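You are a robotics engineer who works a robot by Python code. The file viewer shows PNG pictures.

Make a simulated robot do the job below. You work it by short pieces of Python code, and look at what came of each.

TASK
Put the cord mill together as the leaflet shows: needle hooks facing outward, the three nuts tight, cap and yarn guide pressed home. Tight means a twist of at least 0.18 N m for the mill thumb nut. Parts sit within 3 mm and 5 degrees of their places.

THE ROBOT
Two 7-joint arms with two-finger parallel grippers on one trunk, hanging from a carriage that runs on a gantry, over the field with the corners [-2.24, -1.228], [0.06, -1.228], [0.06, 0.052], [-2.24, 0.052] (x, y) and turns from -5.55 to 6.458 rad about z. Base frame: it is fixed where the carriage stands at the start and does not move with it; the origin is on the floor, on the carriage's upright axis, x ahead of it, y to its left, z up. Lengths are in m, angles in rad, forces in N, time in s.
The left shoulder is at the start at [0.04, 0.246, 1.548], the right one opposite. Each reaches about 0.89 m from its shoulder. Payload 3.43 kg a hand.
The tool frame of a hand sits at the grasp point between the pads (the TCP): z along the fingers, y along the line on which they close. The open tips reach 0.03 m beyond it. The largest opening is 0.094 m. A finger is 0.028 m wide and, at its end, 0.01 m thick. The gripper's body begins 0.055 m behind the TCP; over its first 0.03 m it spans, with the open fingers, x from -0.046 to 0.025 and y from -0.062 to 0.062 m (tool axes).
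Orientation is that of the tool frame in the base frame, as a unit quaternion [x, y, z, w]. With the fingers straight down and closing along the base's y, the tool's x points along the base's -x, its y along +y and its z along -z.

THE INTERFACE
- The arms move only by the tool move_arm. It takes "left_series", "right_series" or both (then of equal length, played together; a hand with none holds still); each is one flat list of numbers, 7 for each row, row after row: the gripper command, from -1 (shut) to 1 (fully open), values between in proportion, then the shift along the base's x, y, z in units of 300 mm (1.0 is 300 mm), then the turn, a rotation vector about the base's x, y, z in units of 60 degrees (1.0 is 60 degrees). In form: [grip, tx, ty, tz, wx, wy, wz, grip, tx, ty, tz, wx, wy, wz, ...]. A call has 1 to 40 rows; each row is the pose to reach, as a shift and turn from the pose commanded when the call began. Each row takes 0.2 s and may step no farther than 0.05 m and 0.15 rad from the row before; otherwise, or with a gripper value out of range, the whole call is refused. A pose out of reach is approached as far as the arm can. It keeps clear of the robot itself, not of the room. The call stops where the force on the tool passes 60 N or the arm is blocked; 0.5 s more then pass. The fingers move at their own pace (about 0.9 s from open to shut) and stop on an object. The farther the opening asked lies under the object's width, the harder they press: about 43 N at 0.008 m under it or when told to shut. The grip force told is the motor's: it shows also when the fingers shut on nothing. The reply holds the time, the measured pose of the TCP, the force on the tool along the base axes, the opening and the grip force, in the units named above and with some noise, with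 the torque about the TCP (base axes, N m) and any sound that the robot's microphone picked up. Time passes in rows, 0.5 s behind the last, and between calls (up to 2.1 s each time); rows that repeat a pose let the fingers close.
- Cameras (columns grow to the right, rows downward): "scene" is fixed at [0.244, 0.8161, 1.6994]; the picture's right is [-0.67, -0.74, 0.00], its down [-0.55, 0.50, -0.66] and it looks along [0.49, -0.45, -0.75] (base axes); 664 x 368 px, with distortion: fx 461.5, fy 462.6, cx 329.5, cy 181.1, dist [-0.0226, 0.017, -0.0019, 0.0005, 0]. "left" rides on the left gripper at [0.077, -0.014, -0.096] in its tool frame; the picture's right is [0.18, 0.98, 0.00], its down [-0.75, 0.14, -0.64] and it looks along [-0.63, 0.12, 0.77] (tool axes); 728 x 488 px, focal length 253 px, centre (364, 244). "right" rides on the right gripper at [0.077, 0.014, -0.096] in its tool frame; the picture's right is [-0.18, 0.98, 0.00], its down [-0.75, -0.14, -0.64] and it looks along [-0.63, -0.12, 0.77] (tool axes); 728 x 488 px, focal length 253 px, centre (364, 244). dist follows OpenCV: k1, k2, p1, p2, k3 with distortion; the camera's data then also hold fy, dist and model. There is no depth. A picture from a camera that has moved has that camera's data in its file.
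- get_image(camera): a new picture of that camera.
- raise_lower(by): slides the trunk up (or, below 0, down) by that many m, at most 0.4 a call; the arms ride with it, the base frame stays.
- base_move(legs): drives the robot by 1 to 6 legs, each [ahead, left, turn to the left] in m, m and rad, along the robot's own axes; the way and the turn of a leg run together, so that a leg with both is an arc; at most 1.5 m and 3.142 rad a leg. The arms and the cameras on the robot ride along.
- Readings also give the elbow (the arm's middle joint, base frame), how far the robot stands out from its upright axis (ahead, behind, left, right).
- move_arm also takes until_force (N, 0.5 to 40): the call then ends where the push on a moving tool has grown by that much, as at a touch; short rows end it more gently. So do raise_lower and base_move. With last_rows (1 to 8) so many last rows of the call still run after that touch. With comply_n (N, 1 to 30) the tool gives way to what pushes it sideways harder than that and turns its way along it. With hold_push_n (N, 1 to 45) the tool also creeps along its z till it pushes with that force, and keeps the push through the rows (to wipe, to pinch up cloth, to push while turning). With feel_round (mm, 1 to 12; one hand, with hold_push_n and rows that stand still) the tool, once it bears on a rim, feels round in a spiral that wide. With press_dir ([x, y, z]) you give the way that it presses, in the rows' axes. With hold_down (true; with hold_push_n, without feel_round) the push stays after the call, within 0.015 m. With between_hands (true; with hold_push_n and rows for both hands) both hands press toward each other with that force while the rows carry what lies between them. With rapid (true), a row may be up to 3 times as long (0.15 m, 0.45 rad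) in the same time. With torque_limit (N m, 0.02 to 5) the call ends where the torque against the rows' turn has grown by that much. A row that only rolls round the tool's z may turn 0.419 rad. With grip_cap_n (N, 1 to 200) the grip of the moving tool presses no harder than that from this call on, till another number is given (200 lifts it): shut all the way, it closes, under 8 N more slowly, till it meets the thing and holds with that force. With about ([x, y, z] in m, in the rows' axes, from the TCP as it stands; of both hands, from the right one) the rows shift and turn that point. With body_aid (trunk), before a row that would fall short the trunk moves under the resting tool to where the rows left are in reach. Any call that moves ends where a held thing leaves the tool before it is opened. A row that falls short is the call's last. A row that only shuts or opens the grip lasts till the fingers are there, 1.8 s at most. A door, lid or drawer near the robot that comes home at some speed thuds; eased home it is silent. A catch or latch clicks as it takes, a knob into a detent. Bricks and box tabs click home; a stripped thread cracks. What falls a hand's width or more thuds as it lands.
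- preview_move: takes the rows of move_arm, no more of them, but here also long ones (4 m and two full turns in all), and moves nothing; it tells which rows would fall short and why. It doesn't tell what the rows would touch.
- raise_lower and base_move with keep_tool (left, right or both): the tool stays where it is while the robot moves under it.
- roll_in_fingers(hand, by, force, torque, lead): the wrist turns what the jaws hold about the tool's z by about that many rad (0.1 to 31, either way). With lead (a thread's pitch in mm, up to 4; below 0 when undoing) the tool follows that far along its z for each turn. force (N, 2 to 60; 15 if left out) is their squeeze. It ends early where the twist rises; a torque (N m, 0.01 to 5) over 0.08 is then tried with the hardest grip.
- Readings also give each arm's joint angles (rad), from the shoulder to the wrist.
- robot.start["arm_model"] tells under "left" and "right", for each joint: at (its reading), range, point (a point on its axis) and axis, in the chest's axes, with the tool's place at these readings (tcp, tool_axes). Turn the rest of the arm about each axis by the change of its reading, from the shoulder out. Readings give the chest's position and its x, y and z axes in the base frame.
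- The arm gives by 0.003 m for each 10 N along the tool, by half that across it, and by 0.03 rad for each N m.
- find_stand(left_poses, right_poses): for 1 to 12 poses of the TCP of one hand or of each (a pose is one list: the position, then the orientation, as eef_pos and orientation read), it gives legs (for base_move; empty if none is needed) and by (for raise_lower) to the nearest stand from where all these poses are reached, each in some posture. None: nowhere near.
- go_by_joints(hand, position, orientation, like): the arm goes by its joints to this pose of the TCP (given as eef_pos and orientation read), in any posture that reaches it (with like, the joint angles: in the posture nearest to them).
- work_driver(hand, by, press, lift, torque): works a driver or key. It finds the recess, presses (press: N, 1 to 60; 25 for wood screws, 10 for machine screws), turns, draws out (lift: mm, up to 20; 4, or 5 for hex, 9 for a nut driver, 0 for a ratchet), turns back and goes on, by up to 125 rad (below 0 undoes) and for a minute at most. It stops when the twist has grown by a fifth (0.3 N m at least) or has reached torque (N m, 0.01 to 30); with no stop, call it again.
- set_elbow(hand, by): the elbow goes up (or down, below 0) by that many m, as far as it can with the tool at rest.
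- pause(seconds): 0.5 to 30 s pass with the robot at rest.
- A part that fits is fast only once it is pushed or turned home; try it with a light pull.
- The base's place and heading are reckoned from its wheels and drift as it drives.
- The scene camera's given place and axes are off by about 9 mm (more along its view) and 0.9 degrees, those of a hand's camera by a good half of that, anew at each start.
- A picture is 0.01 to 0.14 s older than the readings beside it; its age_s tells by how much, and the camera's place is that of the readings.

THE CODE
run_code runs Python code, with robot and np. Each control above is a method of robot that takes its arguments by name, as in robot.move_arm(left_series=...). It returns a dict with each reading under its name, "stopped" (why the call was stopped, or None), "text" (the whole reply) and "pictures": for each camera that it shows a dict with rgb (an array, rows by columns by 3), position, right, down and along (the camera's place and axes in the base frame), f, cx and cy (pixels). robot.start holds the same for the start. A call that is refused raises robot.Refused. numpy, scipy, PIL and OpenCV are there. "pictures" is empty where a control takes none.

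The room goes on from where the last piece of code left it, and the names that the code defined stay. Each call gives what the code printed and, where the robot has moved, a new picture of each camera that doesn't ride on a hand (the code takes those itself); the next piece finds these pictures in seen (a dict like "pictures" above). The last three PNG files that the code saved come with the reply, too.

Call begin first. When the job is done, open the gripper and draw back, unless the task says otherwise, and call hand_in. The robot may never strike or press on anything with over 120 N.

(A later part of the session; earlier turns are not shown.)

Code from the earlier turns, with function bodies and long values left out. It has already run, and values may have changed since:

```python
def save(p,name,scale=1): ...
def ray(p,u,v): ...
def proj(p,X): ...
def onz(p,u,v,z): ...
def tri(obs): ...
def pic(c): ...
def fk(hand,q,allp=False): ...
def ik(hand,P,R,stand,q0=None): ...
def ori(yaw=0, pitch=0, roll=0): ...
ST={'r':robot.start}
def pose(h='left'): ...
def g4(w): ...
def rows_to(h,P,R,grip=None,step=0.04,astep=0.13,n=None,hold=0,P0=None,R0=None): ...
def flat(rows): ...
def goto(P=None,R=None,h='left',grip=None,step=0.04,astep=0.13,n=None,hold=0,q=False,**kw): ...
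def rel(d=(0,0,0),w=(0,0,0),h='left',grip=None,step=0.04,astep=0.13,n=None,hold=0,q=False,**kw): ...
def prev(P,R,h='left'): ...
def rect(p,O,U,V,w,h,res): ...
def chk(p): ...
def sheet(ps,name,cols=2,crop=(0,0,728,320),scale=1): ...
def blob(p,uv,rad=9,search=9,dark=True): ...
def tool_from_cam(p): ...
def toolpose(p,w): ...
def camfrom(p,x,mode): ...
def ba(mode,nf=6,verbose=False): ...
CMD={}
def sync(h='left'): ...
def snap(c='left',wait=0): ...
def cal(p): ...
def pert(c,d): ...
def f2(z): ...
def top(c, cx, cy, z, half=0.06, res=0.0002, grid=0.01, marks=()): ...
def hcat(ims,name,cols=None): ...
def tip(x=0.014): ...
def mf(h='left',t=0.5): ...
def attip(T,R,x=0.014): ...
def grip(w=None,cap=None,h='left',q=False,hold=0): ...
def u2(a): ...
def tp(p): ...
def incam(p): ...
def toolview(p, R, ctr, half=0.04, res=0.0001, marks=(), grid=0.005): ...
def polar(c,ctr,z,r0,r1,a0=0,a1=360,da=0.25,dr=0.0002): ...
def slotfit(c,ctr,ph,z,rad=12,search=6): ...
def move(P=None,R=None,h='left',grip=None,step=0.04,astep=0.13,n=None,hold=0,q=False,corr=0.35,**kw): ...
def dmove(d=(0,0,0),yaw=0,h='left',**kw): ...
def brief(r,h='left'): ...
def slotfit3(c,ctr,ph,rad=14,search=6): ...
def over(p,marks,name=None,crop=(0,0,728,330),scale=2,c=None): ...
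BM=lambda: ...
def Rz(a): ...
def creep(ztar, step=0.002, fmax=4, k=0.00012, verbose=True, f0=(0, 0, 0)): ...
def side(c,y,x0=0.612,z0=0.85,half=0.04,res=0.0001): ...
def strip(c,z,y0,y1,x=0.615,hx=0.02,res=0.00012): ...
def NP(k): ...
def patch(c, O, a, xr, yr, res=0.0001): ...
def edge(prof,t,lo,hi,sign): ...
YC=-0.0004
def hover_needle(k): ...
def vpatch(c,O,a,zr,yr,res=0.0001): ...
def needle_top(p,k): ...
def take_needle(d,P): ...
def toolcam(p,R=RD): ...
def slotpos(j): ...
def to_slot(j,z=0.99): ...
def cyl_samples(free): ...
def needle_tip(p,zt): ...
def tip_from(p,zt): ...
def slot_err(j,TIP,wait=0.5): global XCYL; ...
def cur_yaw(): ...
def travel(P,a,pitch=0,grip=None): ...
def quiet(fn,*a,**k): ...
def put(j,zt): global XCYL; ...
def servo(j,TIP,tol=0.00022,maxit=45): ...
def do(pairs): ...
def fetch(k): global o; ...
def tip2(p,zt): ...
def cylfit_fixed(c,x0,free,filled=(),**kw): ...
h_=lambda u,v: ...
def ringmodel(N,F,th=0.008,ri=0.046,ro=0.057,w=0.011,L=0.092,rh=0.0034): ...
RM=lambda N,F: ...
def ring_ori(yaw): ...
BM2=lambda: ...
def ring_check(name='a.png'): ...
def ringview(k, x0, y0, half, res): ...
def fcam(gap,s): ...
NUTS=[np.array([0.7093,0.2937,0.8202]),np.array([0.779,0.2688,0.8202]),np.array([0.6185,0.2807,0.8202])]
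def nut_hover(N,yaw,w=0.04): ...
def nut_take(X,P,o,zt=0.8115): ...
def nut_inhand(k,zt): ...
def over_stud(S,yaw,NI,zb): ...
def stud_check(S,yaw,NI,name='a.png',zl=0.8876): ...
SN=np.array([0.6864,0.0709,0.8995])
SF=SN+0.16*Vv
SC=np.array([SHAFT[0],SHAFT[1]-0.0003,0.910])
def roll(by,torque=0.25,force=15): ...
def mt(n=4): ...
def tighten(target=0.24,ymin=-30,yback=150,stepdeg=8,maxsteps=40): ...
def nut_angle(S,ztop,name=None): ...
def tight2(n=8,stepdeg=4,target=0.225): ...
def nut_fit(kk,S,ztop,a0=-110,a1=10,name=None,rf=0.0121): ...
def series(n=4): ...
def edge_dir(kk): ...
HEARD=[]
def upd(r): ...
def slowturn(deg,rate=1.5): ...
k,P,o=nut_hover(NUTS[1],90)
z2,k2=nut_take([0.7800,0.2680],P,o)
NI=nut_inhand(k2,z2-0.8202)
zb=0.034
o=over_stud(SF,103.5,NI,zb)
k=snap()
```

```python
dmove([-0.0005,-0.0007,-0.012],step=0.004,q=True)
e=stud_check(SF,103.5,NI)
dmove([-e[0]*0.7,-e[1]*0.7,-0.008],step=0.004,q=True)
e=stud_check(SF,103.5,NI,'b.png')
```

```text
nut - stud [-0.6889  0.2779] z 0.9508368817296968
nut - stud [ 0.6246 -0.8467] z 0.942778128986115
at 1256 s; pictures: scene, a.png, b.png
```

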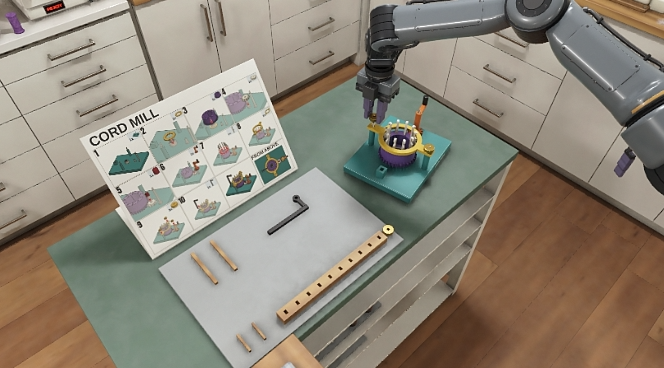

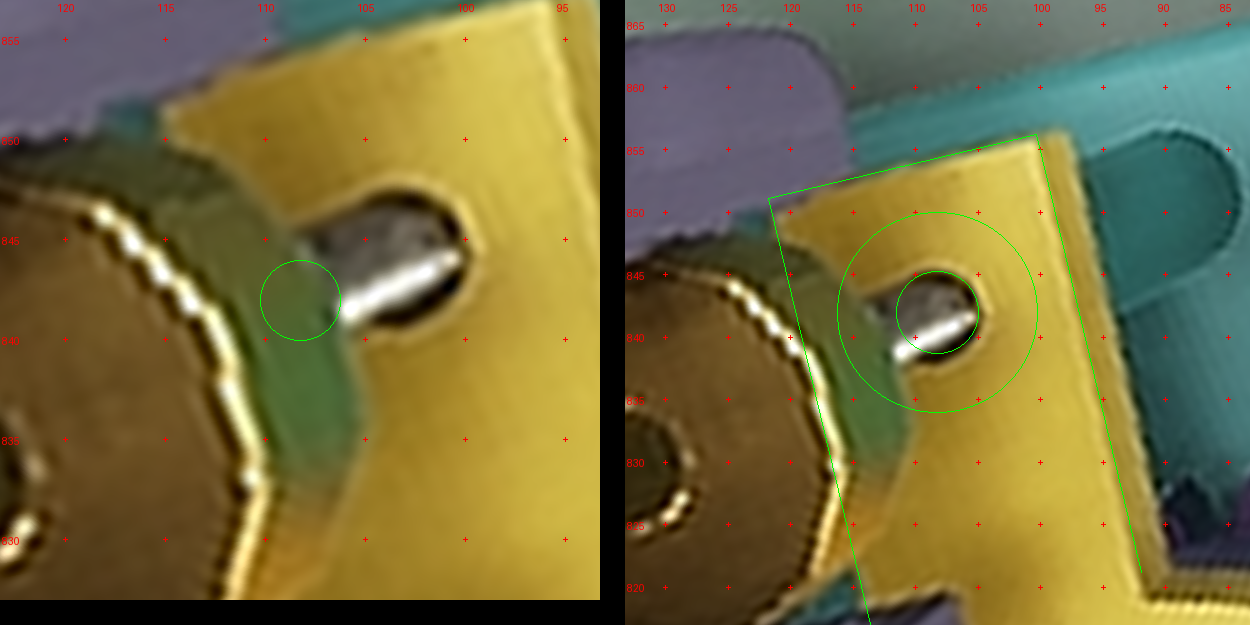

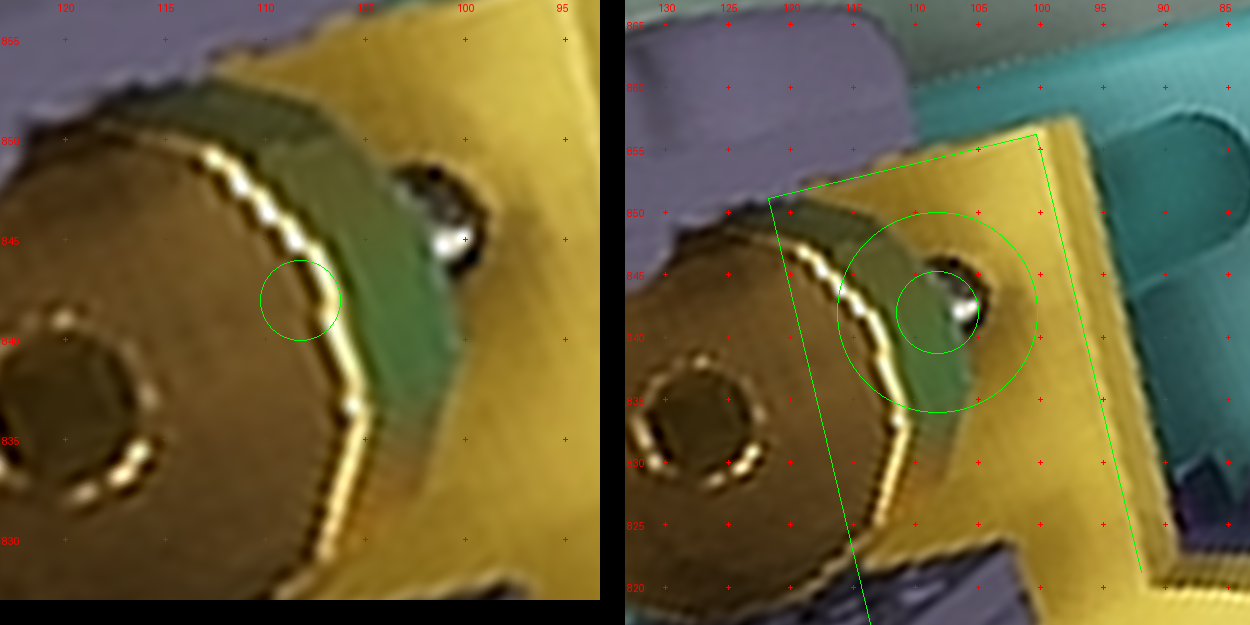

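```python
print(CMD['left'][0])
dmove([0,0,-0.006],step=0.003,q=True)
ok,F=creep(0.9215,step=0.0015,fmax=3.5)
k=snap();save(k,'cur.png')
```

```text
[0.8416 0.1078 0.9434]
  z 0.9364 [ 0.3 -0.4 -0.1] [-0.01, -0.01, 0.01] 
  z 0.9339 [0.  0.2 0.1] [-0.02, 0.0, 0.0] 
  z 0.9337 [-0.9  1.2  1.7] [0.01, 0.02, 0.03] 
  z 0.9310 [ 0.   0.2 -0.1] [0.02, 0.01, 0.0] 
  z 0.9289 [ 0.5  0.4 -0.6] [-0.01, 0.03, 0.0] 
  z 0.9277 [ 0.7  0.8 -0.1] [0.02, -0.04, -0.01] 
  z 0.9263 [ 0.   0.3 -0.6] [0.03, -0.02, 0.0] 
  z 0.9252 [ 1.3  1.  -0.2] [0.05, -0.01, 0.02] 
  z 0.9252 [-1.   2.2  4.8] [0.04, 0.03, -0.01]
at 1263 s; pictures: scene, cur.png
```

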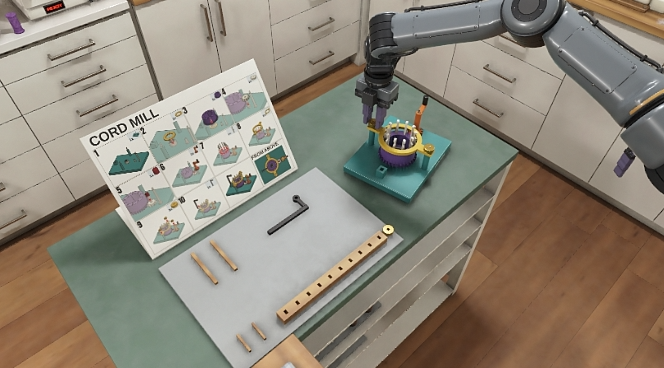

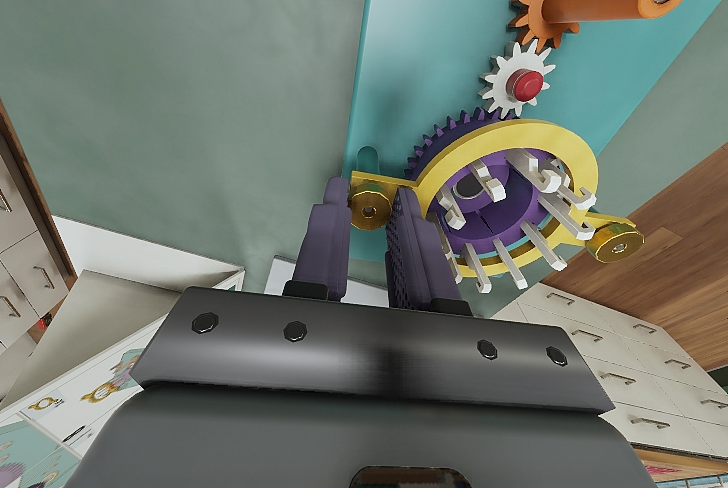

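```python
dmove([-0.0001,0.0003,0.0005],n=1,hold=2,q=True);print(mf(),CMD['left'][0])
r=roll(15.7,torque=0.22,force=15)
k=snap(wait=0.5);save(k,'cur.png');print(tp(k)[0],cur_yaw())
c=cal(k)
hcat([top(c,SF[0],SF[1],0.8995,half=0.02,res=0.00006,grid=0.005,marks=[(SF[0],SF[1],0.0125),(SF[0],SF[1],0.002)])],'a.png')
```

```text
[-1.78  0.68  5.12] [0.8416 0.1085 0.9244]
left P [0.8437 0.1072 0.9217] ypr [-60.3  -0.2  -1.3] F [0.4, 1.0, -0.2] T [0.02, 0.0, 0.03] gap 0.0394 gf 0.1 
    fingers rolled: 8.954 | strokes: 10
[0.8445 0.1078 0.9215] -60.259189380993114
at 1330 s; pictures: scene, cur.png, a.png
```

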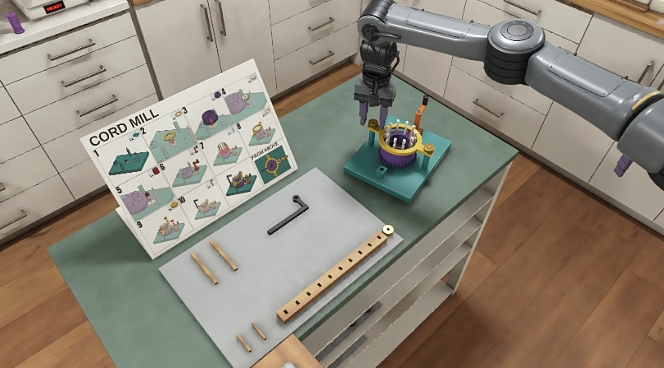

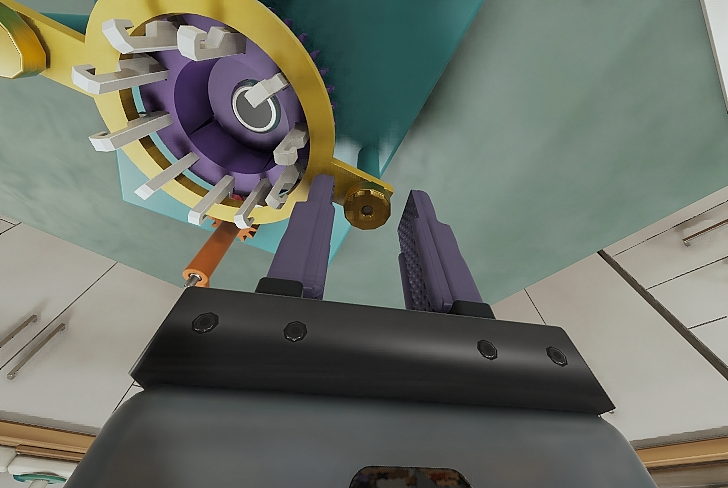

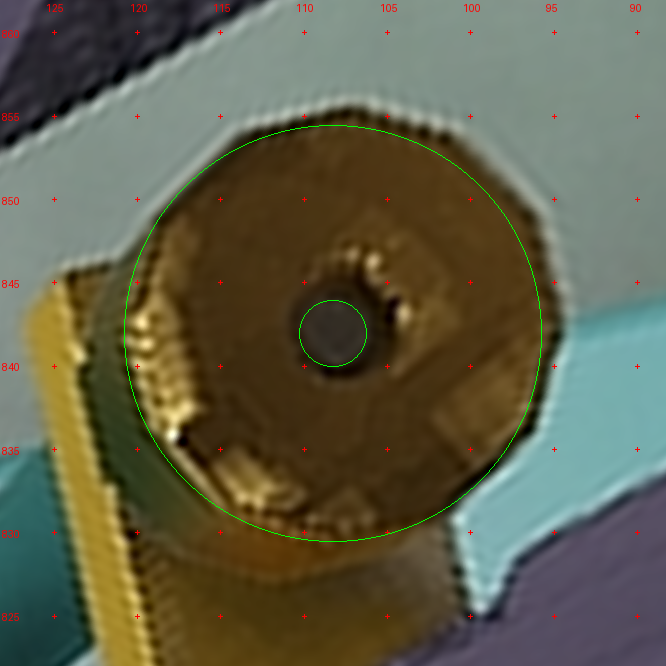

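```python
print(r['text'])
def recentre(S,yaw,z,w=0.036):
    y0=cur_yaw();n=int(np.ceil(abs(yaw-y0)/60))
    for i in range(n):
        a=y0+(yaw-y0)*(i+1)/n;o=ori(a,0);T=np.array([S[0],S[1],z])-o@np.array([0,YC,0])
        move(T,o,q=True,grip=g4(w))
    k=snap(wait=0.5);print(tp(k)[0],ST['r']['left_joint angles']);return k
k=recentre(SF,150,0.9215)
c=cal(k)
hcat([top(c,SF[0],SF[1],0.8995,half=0.02,res=0.00006,grid=0.005,marks=[(SF[0],SF[1],0.0125),(SF[0],SF[1],0.002),(*(tp(k)[0]+tp(k)[1]@np.array([0,YC,0.022]))[:2],0.0004)])],'a.png');save(k,'cur.png')
```

```text
clock: 1329.8
left_eef_pos: [0.8437, 0.1072, 0.9217]
left_orientation: [0.502, 0.865, -0.009, -0.007]
left_force: [0.4, 1.0, -0.2]
left_mean force: [-0.54, -0.34, 0.24]
left_wrist_torque: [0.02, 0.0, 0.03]
left_finger_gap: 0.0394
left_gripper_force: 0.1
left_joint angles: [1.573, 0.386, 1.777, 0.581, 1.48, 0.175, -2.991]
left_elbow: [0.5712, 0.0538, 1.2162]
right_eef_pos: [0.316, -0.4296, 0.7762]
right_orientation: [0.298, 0.955, 0.0, -0.001]
right_force: [0.8, 0.0, -0.4]
right_mean force: [-0.1, -0.04, 0.11]
right_wrist_torque: [-0.02, 0.04, 0.05]
right_finger_gap: 0.0939
right_gripper_force: 0.0
right_joint angles: [-0.014, -0.068, -0.194, 1.887, -0.223, -1.892, 0.405]
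right_elbow: [-0.008, -0.2979, 0.8821]
trunk travel left (down, up): [-0.454, 0.327]
robot x, y, heading: [0.0587, -0.0831, -0.604]
stands out: [0.594, 0.094, 0.673, 0.307]
chest position: [0.059, -0.0819, 1.2226]
chest axes: [[0.8225, -0.5687, 0.0], [0.5687, 0.8225, 0.0], [0.0, 0.0, 1.0]]
fingers rolled: 8.954
strokes: 10
[0.842  0.1071 0.9219] [1.845, 0.368, 2.311, 0.993, 0.948, 0.648, 0.176]
at 1339 s; pictures: scene, a.png, cur.png
```

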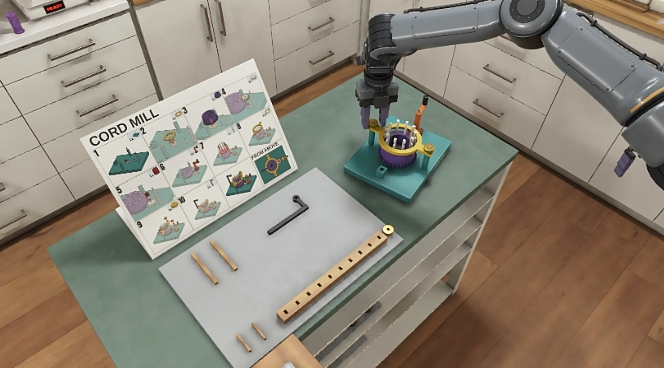

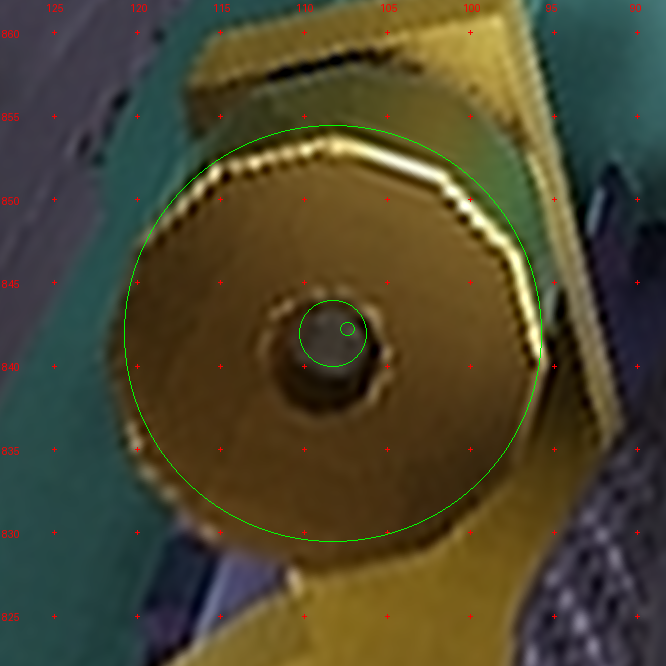

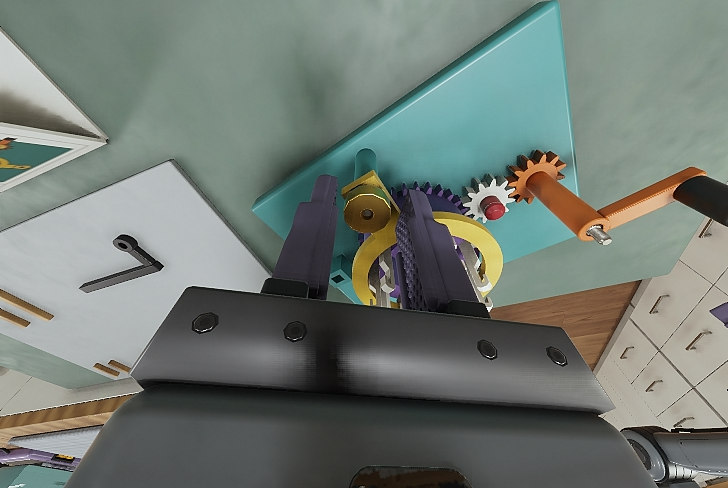

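```python
dmove([-0.0002,0.0008,0.0],q=True)
r=roll(12.0,torque=0.22,force=15)
k=recentre(SF,150,0.9212)
def nutview(k,S,z=None,name='a.png'):
    c=cal(k);z=S[2] if z is None else z
    top(c,S[0],S[1],z,half=0.02,res=0.00006,grid=0.005,marks=[(S[0],S[1],0.0125),(S[0],S[1],0.002),(*(tp(k)[0]+tp(k)[1]@np.array([0,YC,0.022]))[:2],0.0004)]).save(name)
nutview(k,SF)
```

```text
left P [0.8428 0.1087 0.9182] ypr [-60.7  -0.4  -0.9] F [0.8, 1.0, -0.6] T [-0.01, 0.04, 0.01] gap 0.0383 gf 0.0 
    fingers rolled: 7.016 | strokes: 10
[0.8429 0.1077 0.9222] [1.854, 0.377, 2.34, 0.997, 0.911, 0.67, 0.145]
at 1412 s; pictures: scene, a.png
```

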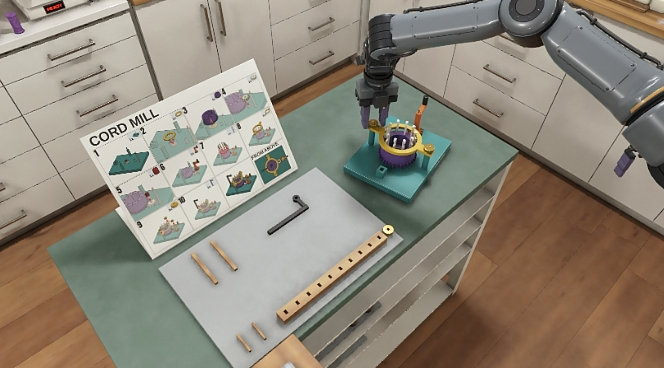

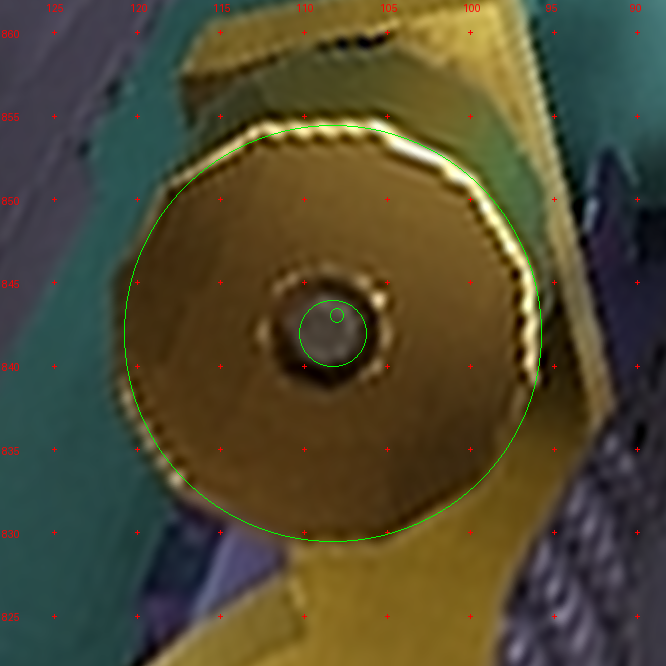

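```python
def run_down(ymin=-15,step=15,tmax=0.12):
    while cur_yaw360()-step>=ymin:
        r=dmove([0,0,-0.001*step/360],yaw=-step,n=2,hold=2,q=True);t=r['left_wrist_torque'][2];F_=np.array(r['left_mean force'])
        print('  yaw %.0f Tz %.2f'%(cur_yaw360(),t),F_.round(1),r['left_finger_gap'])
        if np.linalg.norm(F_)>1.5: dmove(F_*np.array([0.00012,0.00012,0.0002]),n=1,q=True)
        if t>tmax:
            T_,_=mt(3);print('   settled',T_[2].round(3))
            if T_[2]>0.09: return True
    return False
cur_yaw360=cur_yaw
k=recentre(SF,240,0.9212);print(cur_yaw())
nutview(k,SF)
```

```text
[0.8436 0.108  0.9224] [1.857, 0.374, 2.332, 0.997, 0.918, 0.674, 1.724]
239.91097071757667
at 1416 s; pictures: scene, a.png
```

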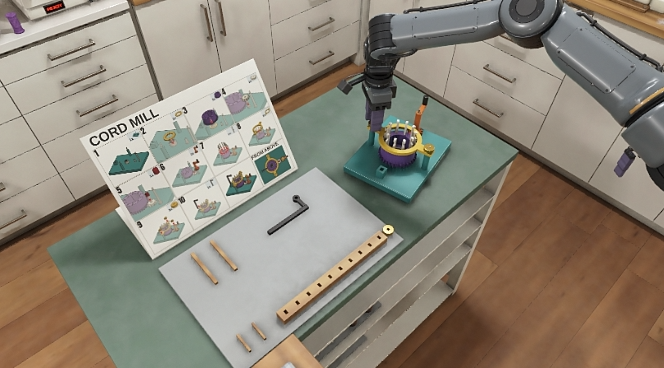

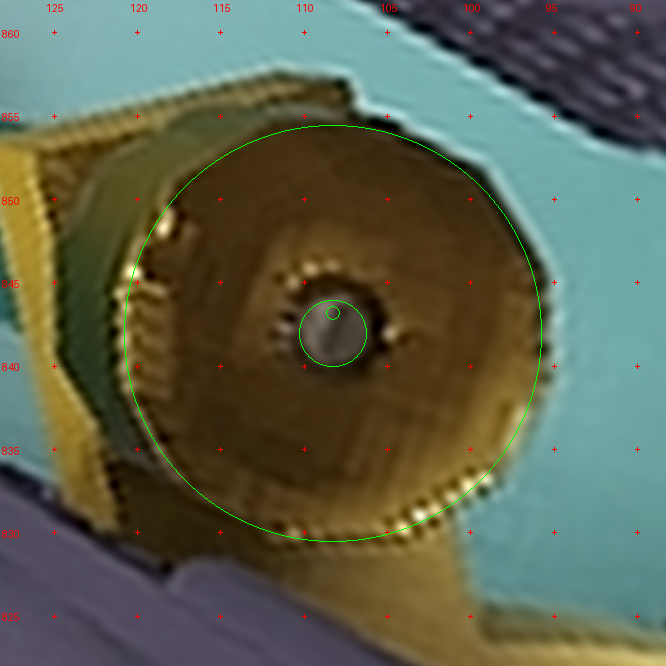

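```python
dmove([-0.0009,0,-0.0008],q=True);grip(None,cap=25);print(mf())
res=run_down(0);print(res)
k=snap();nutview(k,SF)
```

```text
left P [0.8417 0.1082 0.921 ] ypr [-120.3   -0.1   -0.1] F [-0.5, -0.3, -0.3] T [-0.02, 0.01, -0.04] gap 0.0241 gf 22.4 
[0.05 0.22 0.11]
  yaw 225 Tz 0.03 [-0.1 -0.2  0.3] 0.0241
  yaw 210 Tz 0.02 [-2.4  1.2  1.2] 0.0241
  yaw 195 Tz 0.04 [ 1.   1.7 -0.3] 0.0241
  yaw 180 Tz 0.04 [ 0.3  0.5 -0.3] 0.0241
  yaw 165 Tz 0.00 [0.1 0.3 0.2] 0.0241
  yaw 150 Tz 0.00 [2.9 1.1 0.4] 0.0231
  yaw 135 Tz 0.00 [1.4 1.4 0.1] 0.0231
  yaw 120 Tz 0.00 [ 0.8  0.3 -0.5] 0.0231
  yaw 105 Tz 0.01 [ 2.8  0.4 -3.7] 0.0231
  yaw 90 Tz 0.07 [ 1.8  0.2 -0.1] 0.0231
  yaw 75 Tz 0.10 [0.2 0.9 0.3] 0.0231
  yaw 60 Tz 0.04 [ 0.5  1.3 -0.5] 0.0231
  yaw 45 Tz 0.06 [-0.5  1.6  0. ] 0.0231
  yaw 30 Tz 0.14 [ 1.5  0.2 -0. ] 0.0231
   settled 0.047
  yaw 15 Tz 0.07 [1.8 0.  0. ] 0.0231
False
at 1439 s; pictures: scene, a.png
```

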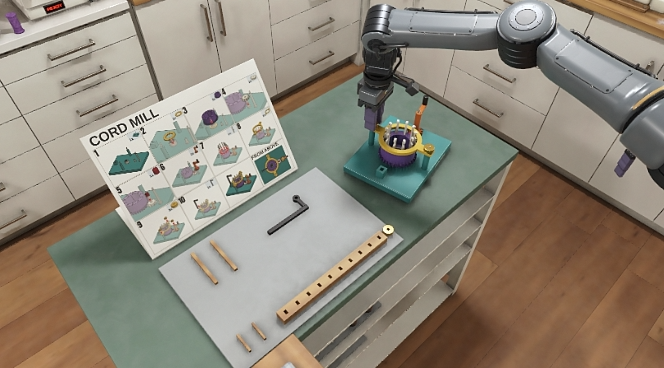

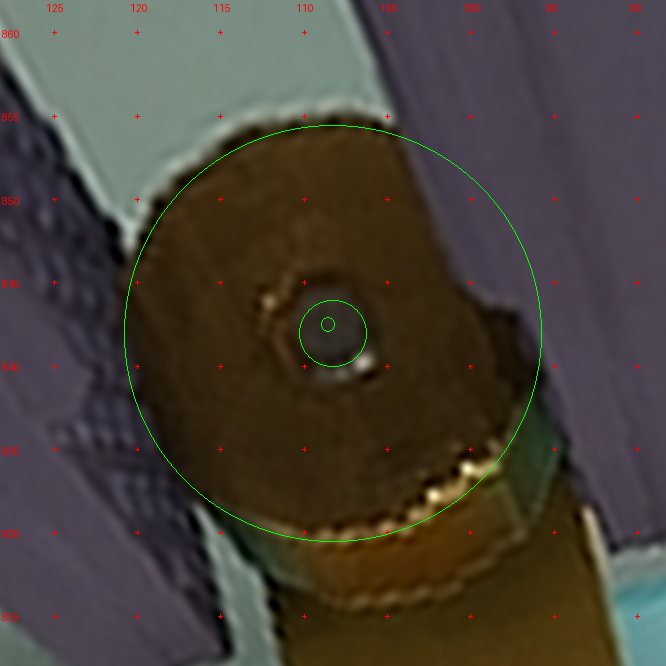

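```python
y_=cur_yaw();grip(0.036,cap=200,q=True)
k=recentre(SF,y_+180,0.9208);nutview(k,SF)
P_,R_=tp(k);e=(P_+R_@np.array([0,YC,0.022]))[:2]-SF[:2];print(e)
dmove([-e[0]*0.6,-e[1]*0.6,0],q=True);grip(None,cap=200);print(mf())
def turn2(deg,rate):
    n=max(1,int(round(abs(deg)/rate/0.2)));r=dmove([0,0,-0.001*deg/360],yaw=-deg,n=n,q=True);t1=r['left_wrist_torque'][2]
    upd(robot.pause(seconds=0.7));T_,F_=mt(4)
    print('  yaw %.1f moving %.2f settled %.3f'%(cur_yaw(),t1,T_[2]),F_.round(1),ST['r']['left_finger_gap'],r['stopped'] or '')
    if np.linalg.norm(F_)>1.8: dmove(F_*np.array([0.00012,0.00012,0.0002]),q=True,n=1)
    return t1,T_[2]
rate=20
for i in range(12):
    t1,ts=turn2(10,rate)
    if t1>0.25 or ts>0.2 or HEARD: break
k=snap();nutview(k,SF,name='b.png')
```

```text
[0.8429 0.1068 0.9216] [1.857, 0.372, 2.34, 1.009, 0.906, 0.665, 0.93]
[ 0.0008 -0.0011]
left P [0.841  0.1087 0.921 ] ypr [-164.9    0.1   -0. ] F [-1.3, 1.2, -0.1] T [0.09, -0.01, 0.03] gap 0.0233 gf 42.8 
[-0.77  1.74 -0.02]
  yaw 185.0 moving 0.23 settled 0.090 [-0.1  3.5 -0. ] 0.0228 
  yaw 175.0 moving 0.27 settled 0.065 [ 0.2 -0.3 -0.1] 0.0228
at 1457 s; pictures: scene, a.png, b.png
```

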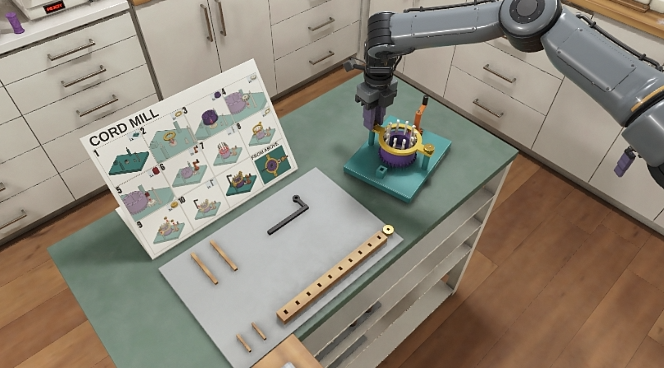

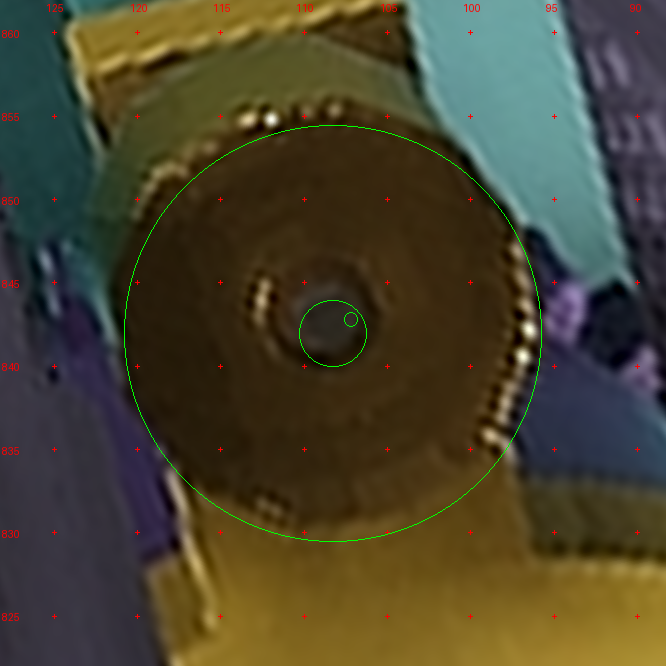

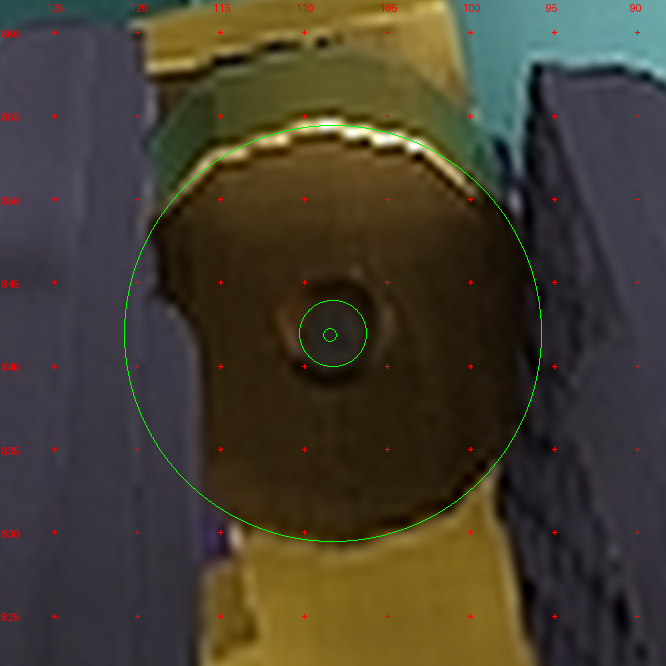

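```python
def finish(rate=10,ymin=5,maxn=25):
    for i in range(maxn):
        deg=min(10,max(3,rate*3))
        if cur_yaw()-deg<ymin: return 'range',rate
        t1,ts=turn2(deg,rate)
        if HEARD: return 'heard',rate
        if ts>0.21: return 'tight',rate
        if t1>0.33: rate=max(1.0,rate*0.55)
    return 'more',rate
print(finish(10,maxn=14))
k=snap();nutview(k,SF,name='b.png')
```

```text
yaw 165.0 moving 0.32 settled 0.078 [ 0.1 -0.   0.2] 0.0228 
  yaw 155.0 moving 0.34 settled 0.072 [2.3 1.7 0.1] 0.0228 
  yaw 145.0 moving 0.33 settled 0.090 [ 0.3 -0.1  0.3] 0.0228 
  yaw 135.0 moving 0.33 settled 0.088 [ 0.1 -0.1  0.2] 0.023 
  yaw 125.0 moving 0.48 settled 0.112 [-0.2  0.1  0.1] 0.023 
  yaw 115.9 moving 0.47 settled 0.083 [-0.1  0.1  0.5] 0.023 
  yaw 110.9 moving 0.41 settled 0.130 [ 0.1 -0.   0.3] 0.023 
  yaw 107.9 moving 0.17 settled 0.098 [-0.3 -0.   0.3] 0.023 
  yaw 104.9 moving 0.10 settled 0.115 [-0.  -0.4  0.3] 0.023 
  yaw 101.9 moving 0.16 settled 0.158 [ 0.4 -0.2  0.1] 0.023 
  yaw 98.9 moving 0.36 settled 0.115 [0.3 0.1 0.6] 0.023 
  yaw 95.9 moving 0.23 settled 0.145 [-0.7 -0.1  0.4] 0.023 
  yaw 92.9 moving 0.22 settled 0.163 [0.  0.  0.2] 0.023 
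  yaw 89.9 moving 0.31 settled 0.140 [-0.   0.2  0.4] 0.023 
('more', 1.0)
at 1532 s; pictures: scene, b.png
```

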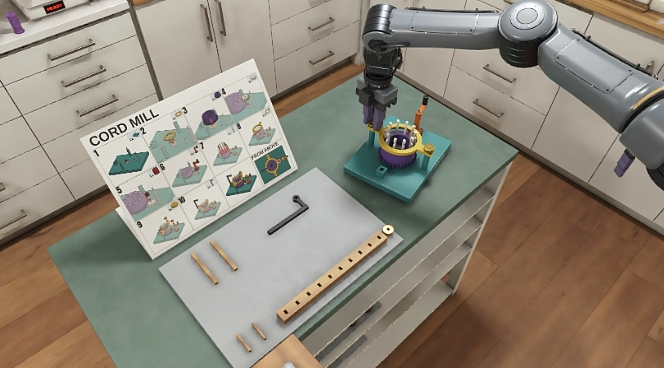

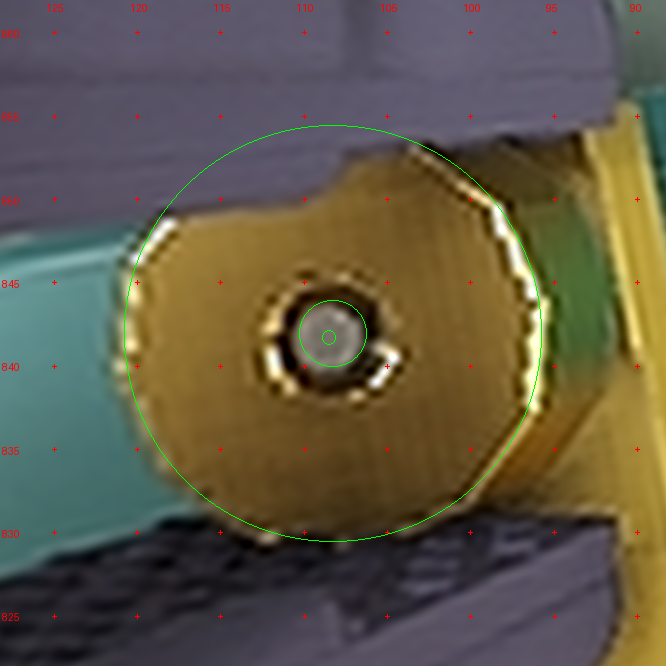

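```python
print(finish(1.1,maxn=20))
k=snap();nutview(k,SF,name='b.png')
```

```text
yaw 86.6 moving 0.40 settled 0.100 [0.3 0.  0.6] 0.023 
  yaw 83.6 moving 0.33 settled 0.168 [ 0.1 -0.   0.4] 0.023 
  yaw 80.6 moving 0.62 settled 0.550 [ 0.5 -0.2  0.3] 0.0233 
('tight', 1.0)
at 1550 s; pictures: scene, b.png
```

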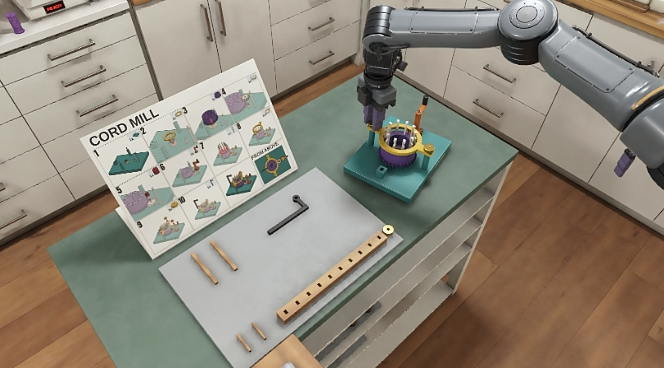

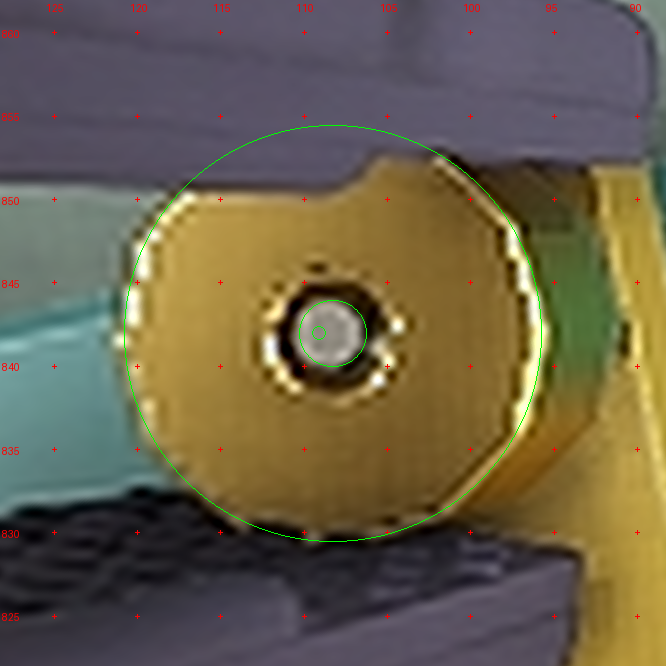

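```python
dmove(yaw=0.6,n=1,q=True);grip(0.036,cap=200,q=True)
k=snap(wait=0.5);nutview(k,SF,name='b.png')
r=dmove([0,0,0.065],step=0.01,q=True);sync()
k,P,o=nut_hover(NUTS[2],90)
save(k,'cur.png');print(NUTS[2],HEARD)
```

```text
[0.6186 0.2803 0.8619]
[0.6185 0.2807 0.8202] []
at 1558 s; pictures: scene, b.png, a.png, cur.png
```

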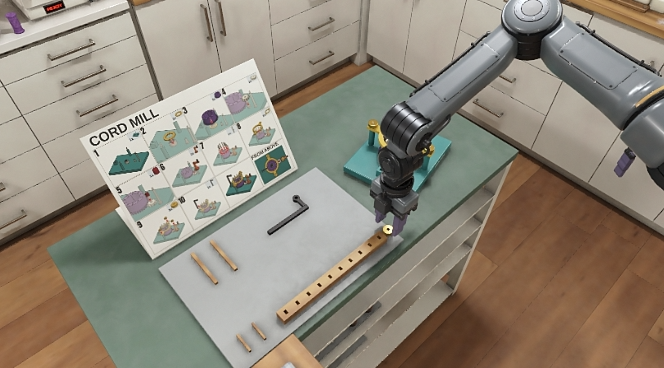

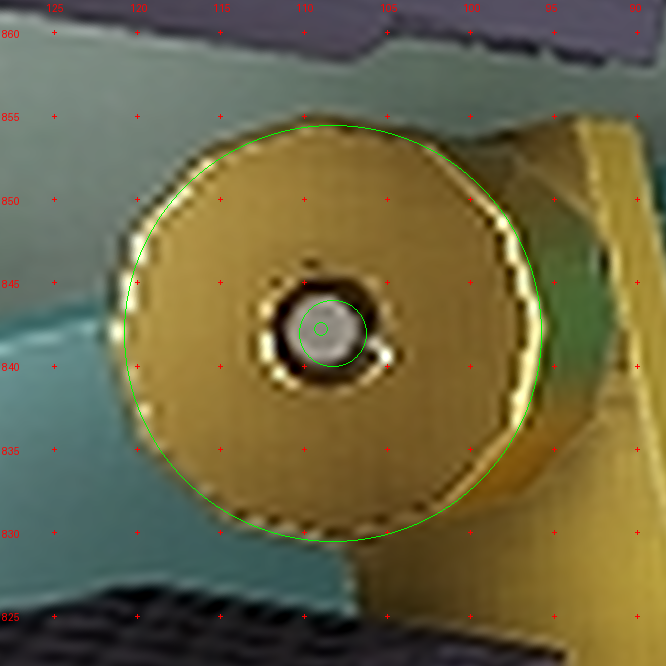

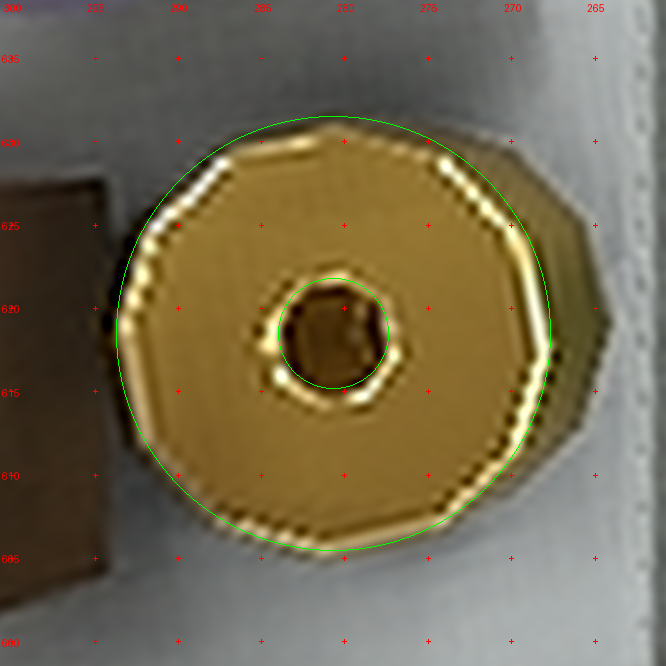

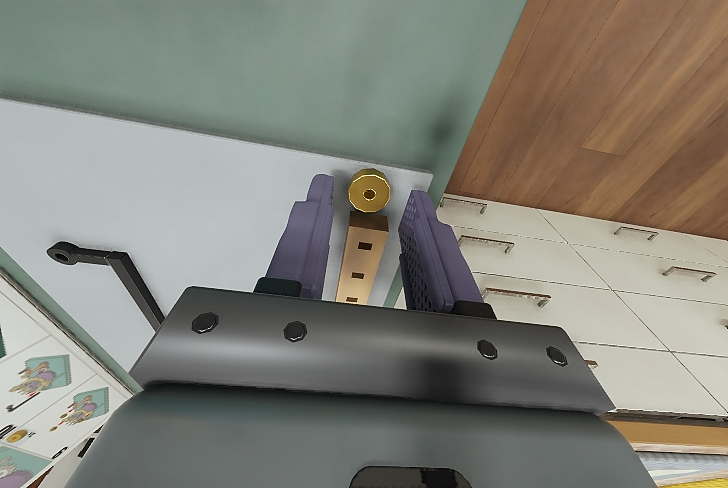

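```python
dmove(yaw=12,q=True,grip=g4(0.036));o=ori(102,0)
k=snap(wait=0.5);P,R=tp(k);c=cal(k);b=blob(c,proj(c,np.array([0.6183,0.2808,0.8202])),rad=8,search=6);print(P,None if b is None else onz(c,*b,0.8202))
z2,k2=nut_take([0.6183,0.2808],P,o)
NI=nut_inhand(k2,z2-0.8202);print(NI,z2,z2-0.8082)
```

```text
[0.6207 0.2797 0.8609] [0.619  0.2807 0.8202]
[-0.0028  0.001  -0.0194]
left P [0.6161 0.2813 0.8422] ypr [102.1   0.1   0.1] F [-0.7, 0.0, 0.1] T [0.01, 0.01, -0.01] gap 0.0243 gf 22.7 
[ 0.29 -0.07 -0.25]
[0.6169 0.2813 0.8418]
[-0.0004 -0.0003 -0.0216] 0.8418291006497847 0.03362910064978464
at 1564 s; pictures: scene, a.png
```

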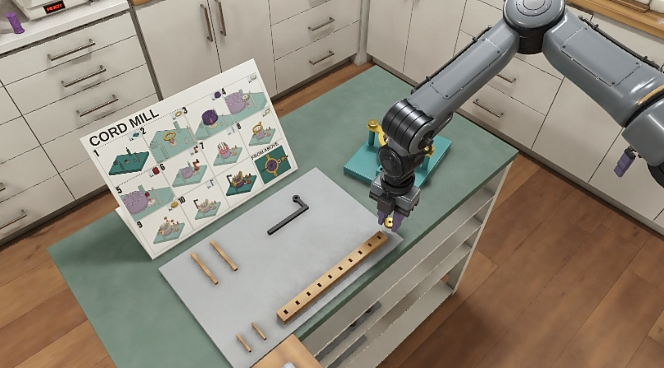

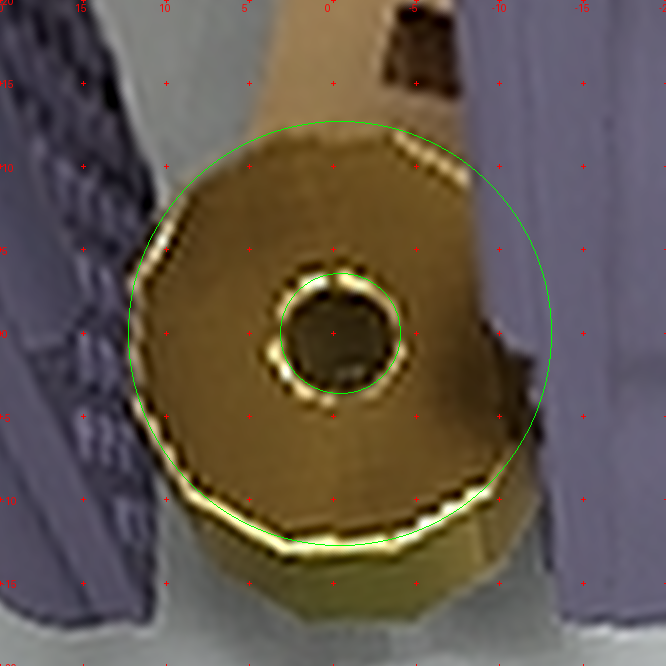

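```python
zb=0.0337
o=over_stud(SC,193.5,NI,zb+0.004)
e=stud_check(SC,193.5,NI,zl=0.900)
ka=snap();save(ka,'cur.png',1.6)
top(cal(ka),0.795,-0.03,0.900,half=0.05,res=0.00015,grid=0.01,marks=[(SC[0],SC[1],0.03)]).save('b.png')
```

```text
[2.009, 0.023, 2.285, 1.321, 0.956, 0.593, 1.044]
nut - stud [ 1.0013 -0.1299] z 0.9771018948083183
at 1570 s; pictures: scene, a.png, cur.png, b.png
```

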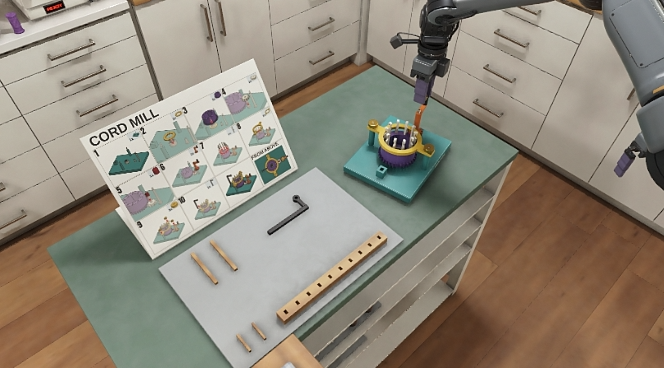

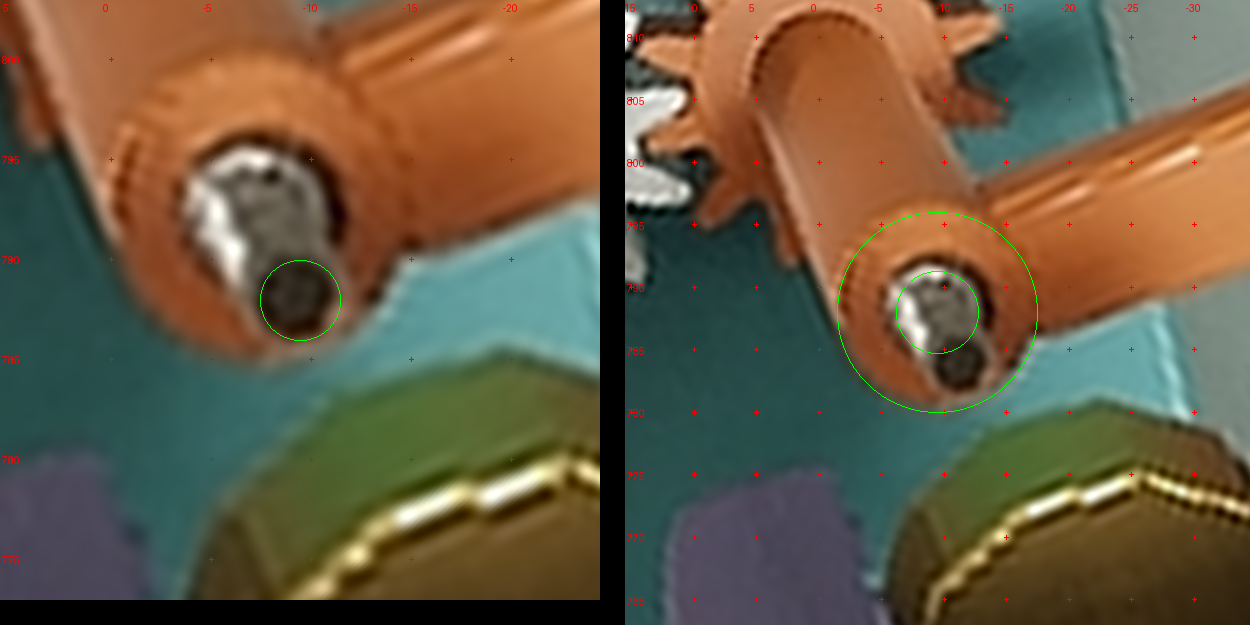

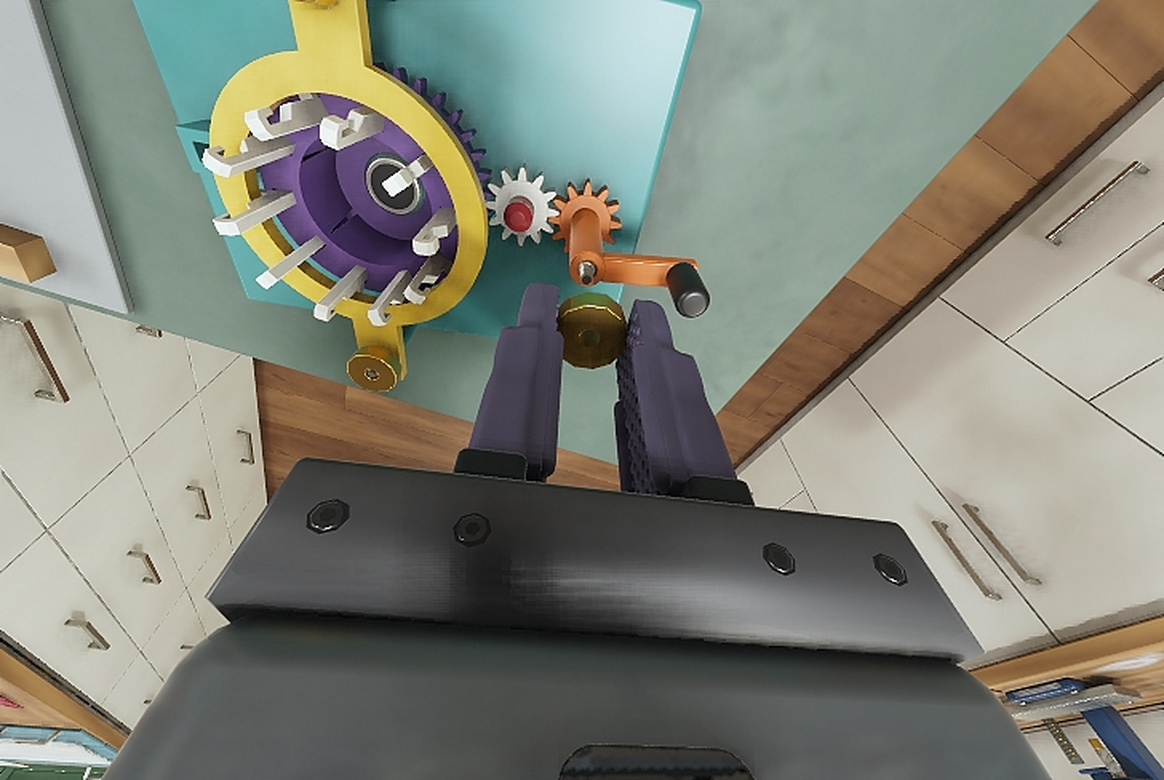

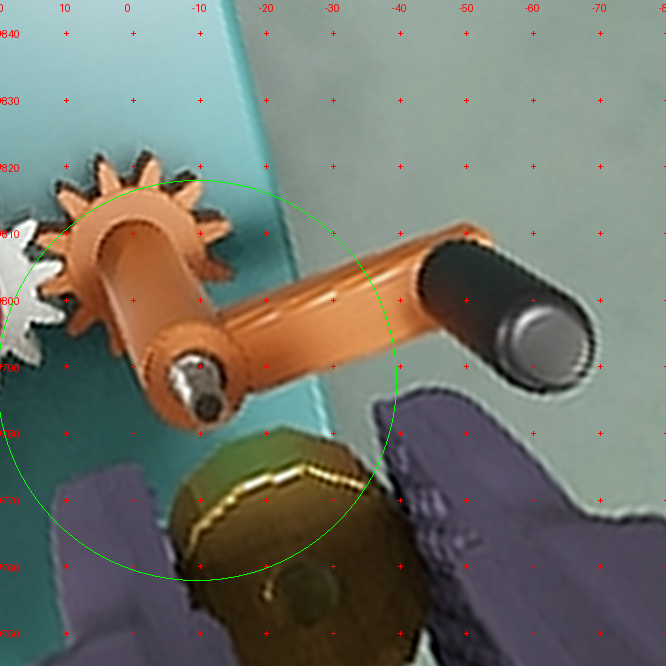

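```python
dmove([-0.0008,0.0001,-0.012],step=0.004,q=True)
e=stud_check(SC,193.5,NI,zl=0.900)
dmove([0,0,-0.009],step=0.004,q=True)
e=stud_check(SC,193.5,NI,'b.png',zl=0.900)
```

```text
nut - stud [ 0.0443 -0.4786] z 0.9646985400641801
nut - stud [-0.2397 -0.1987] z 0.9548617392250023
at 1573 s; pictures: scene, a.png, b.png
```

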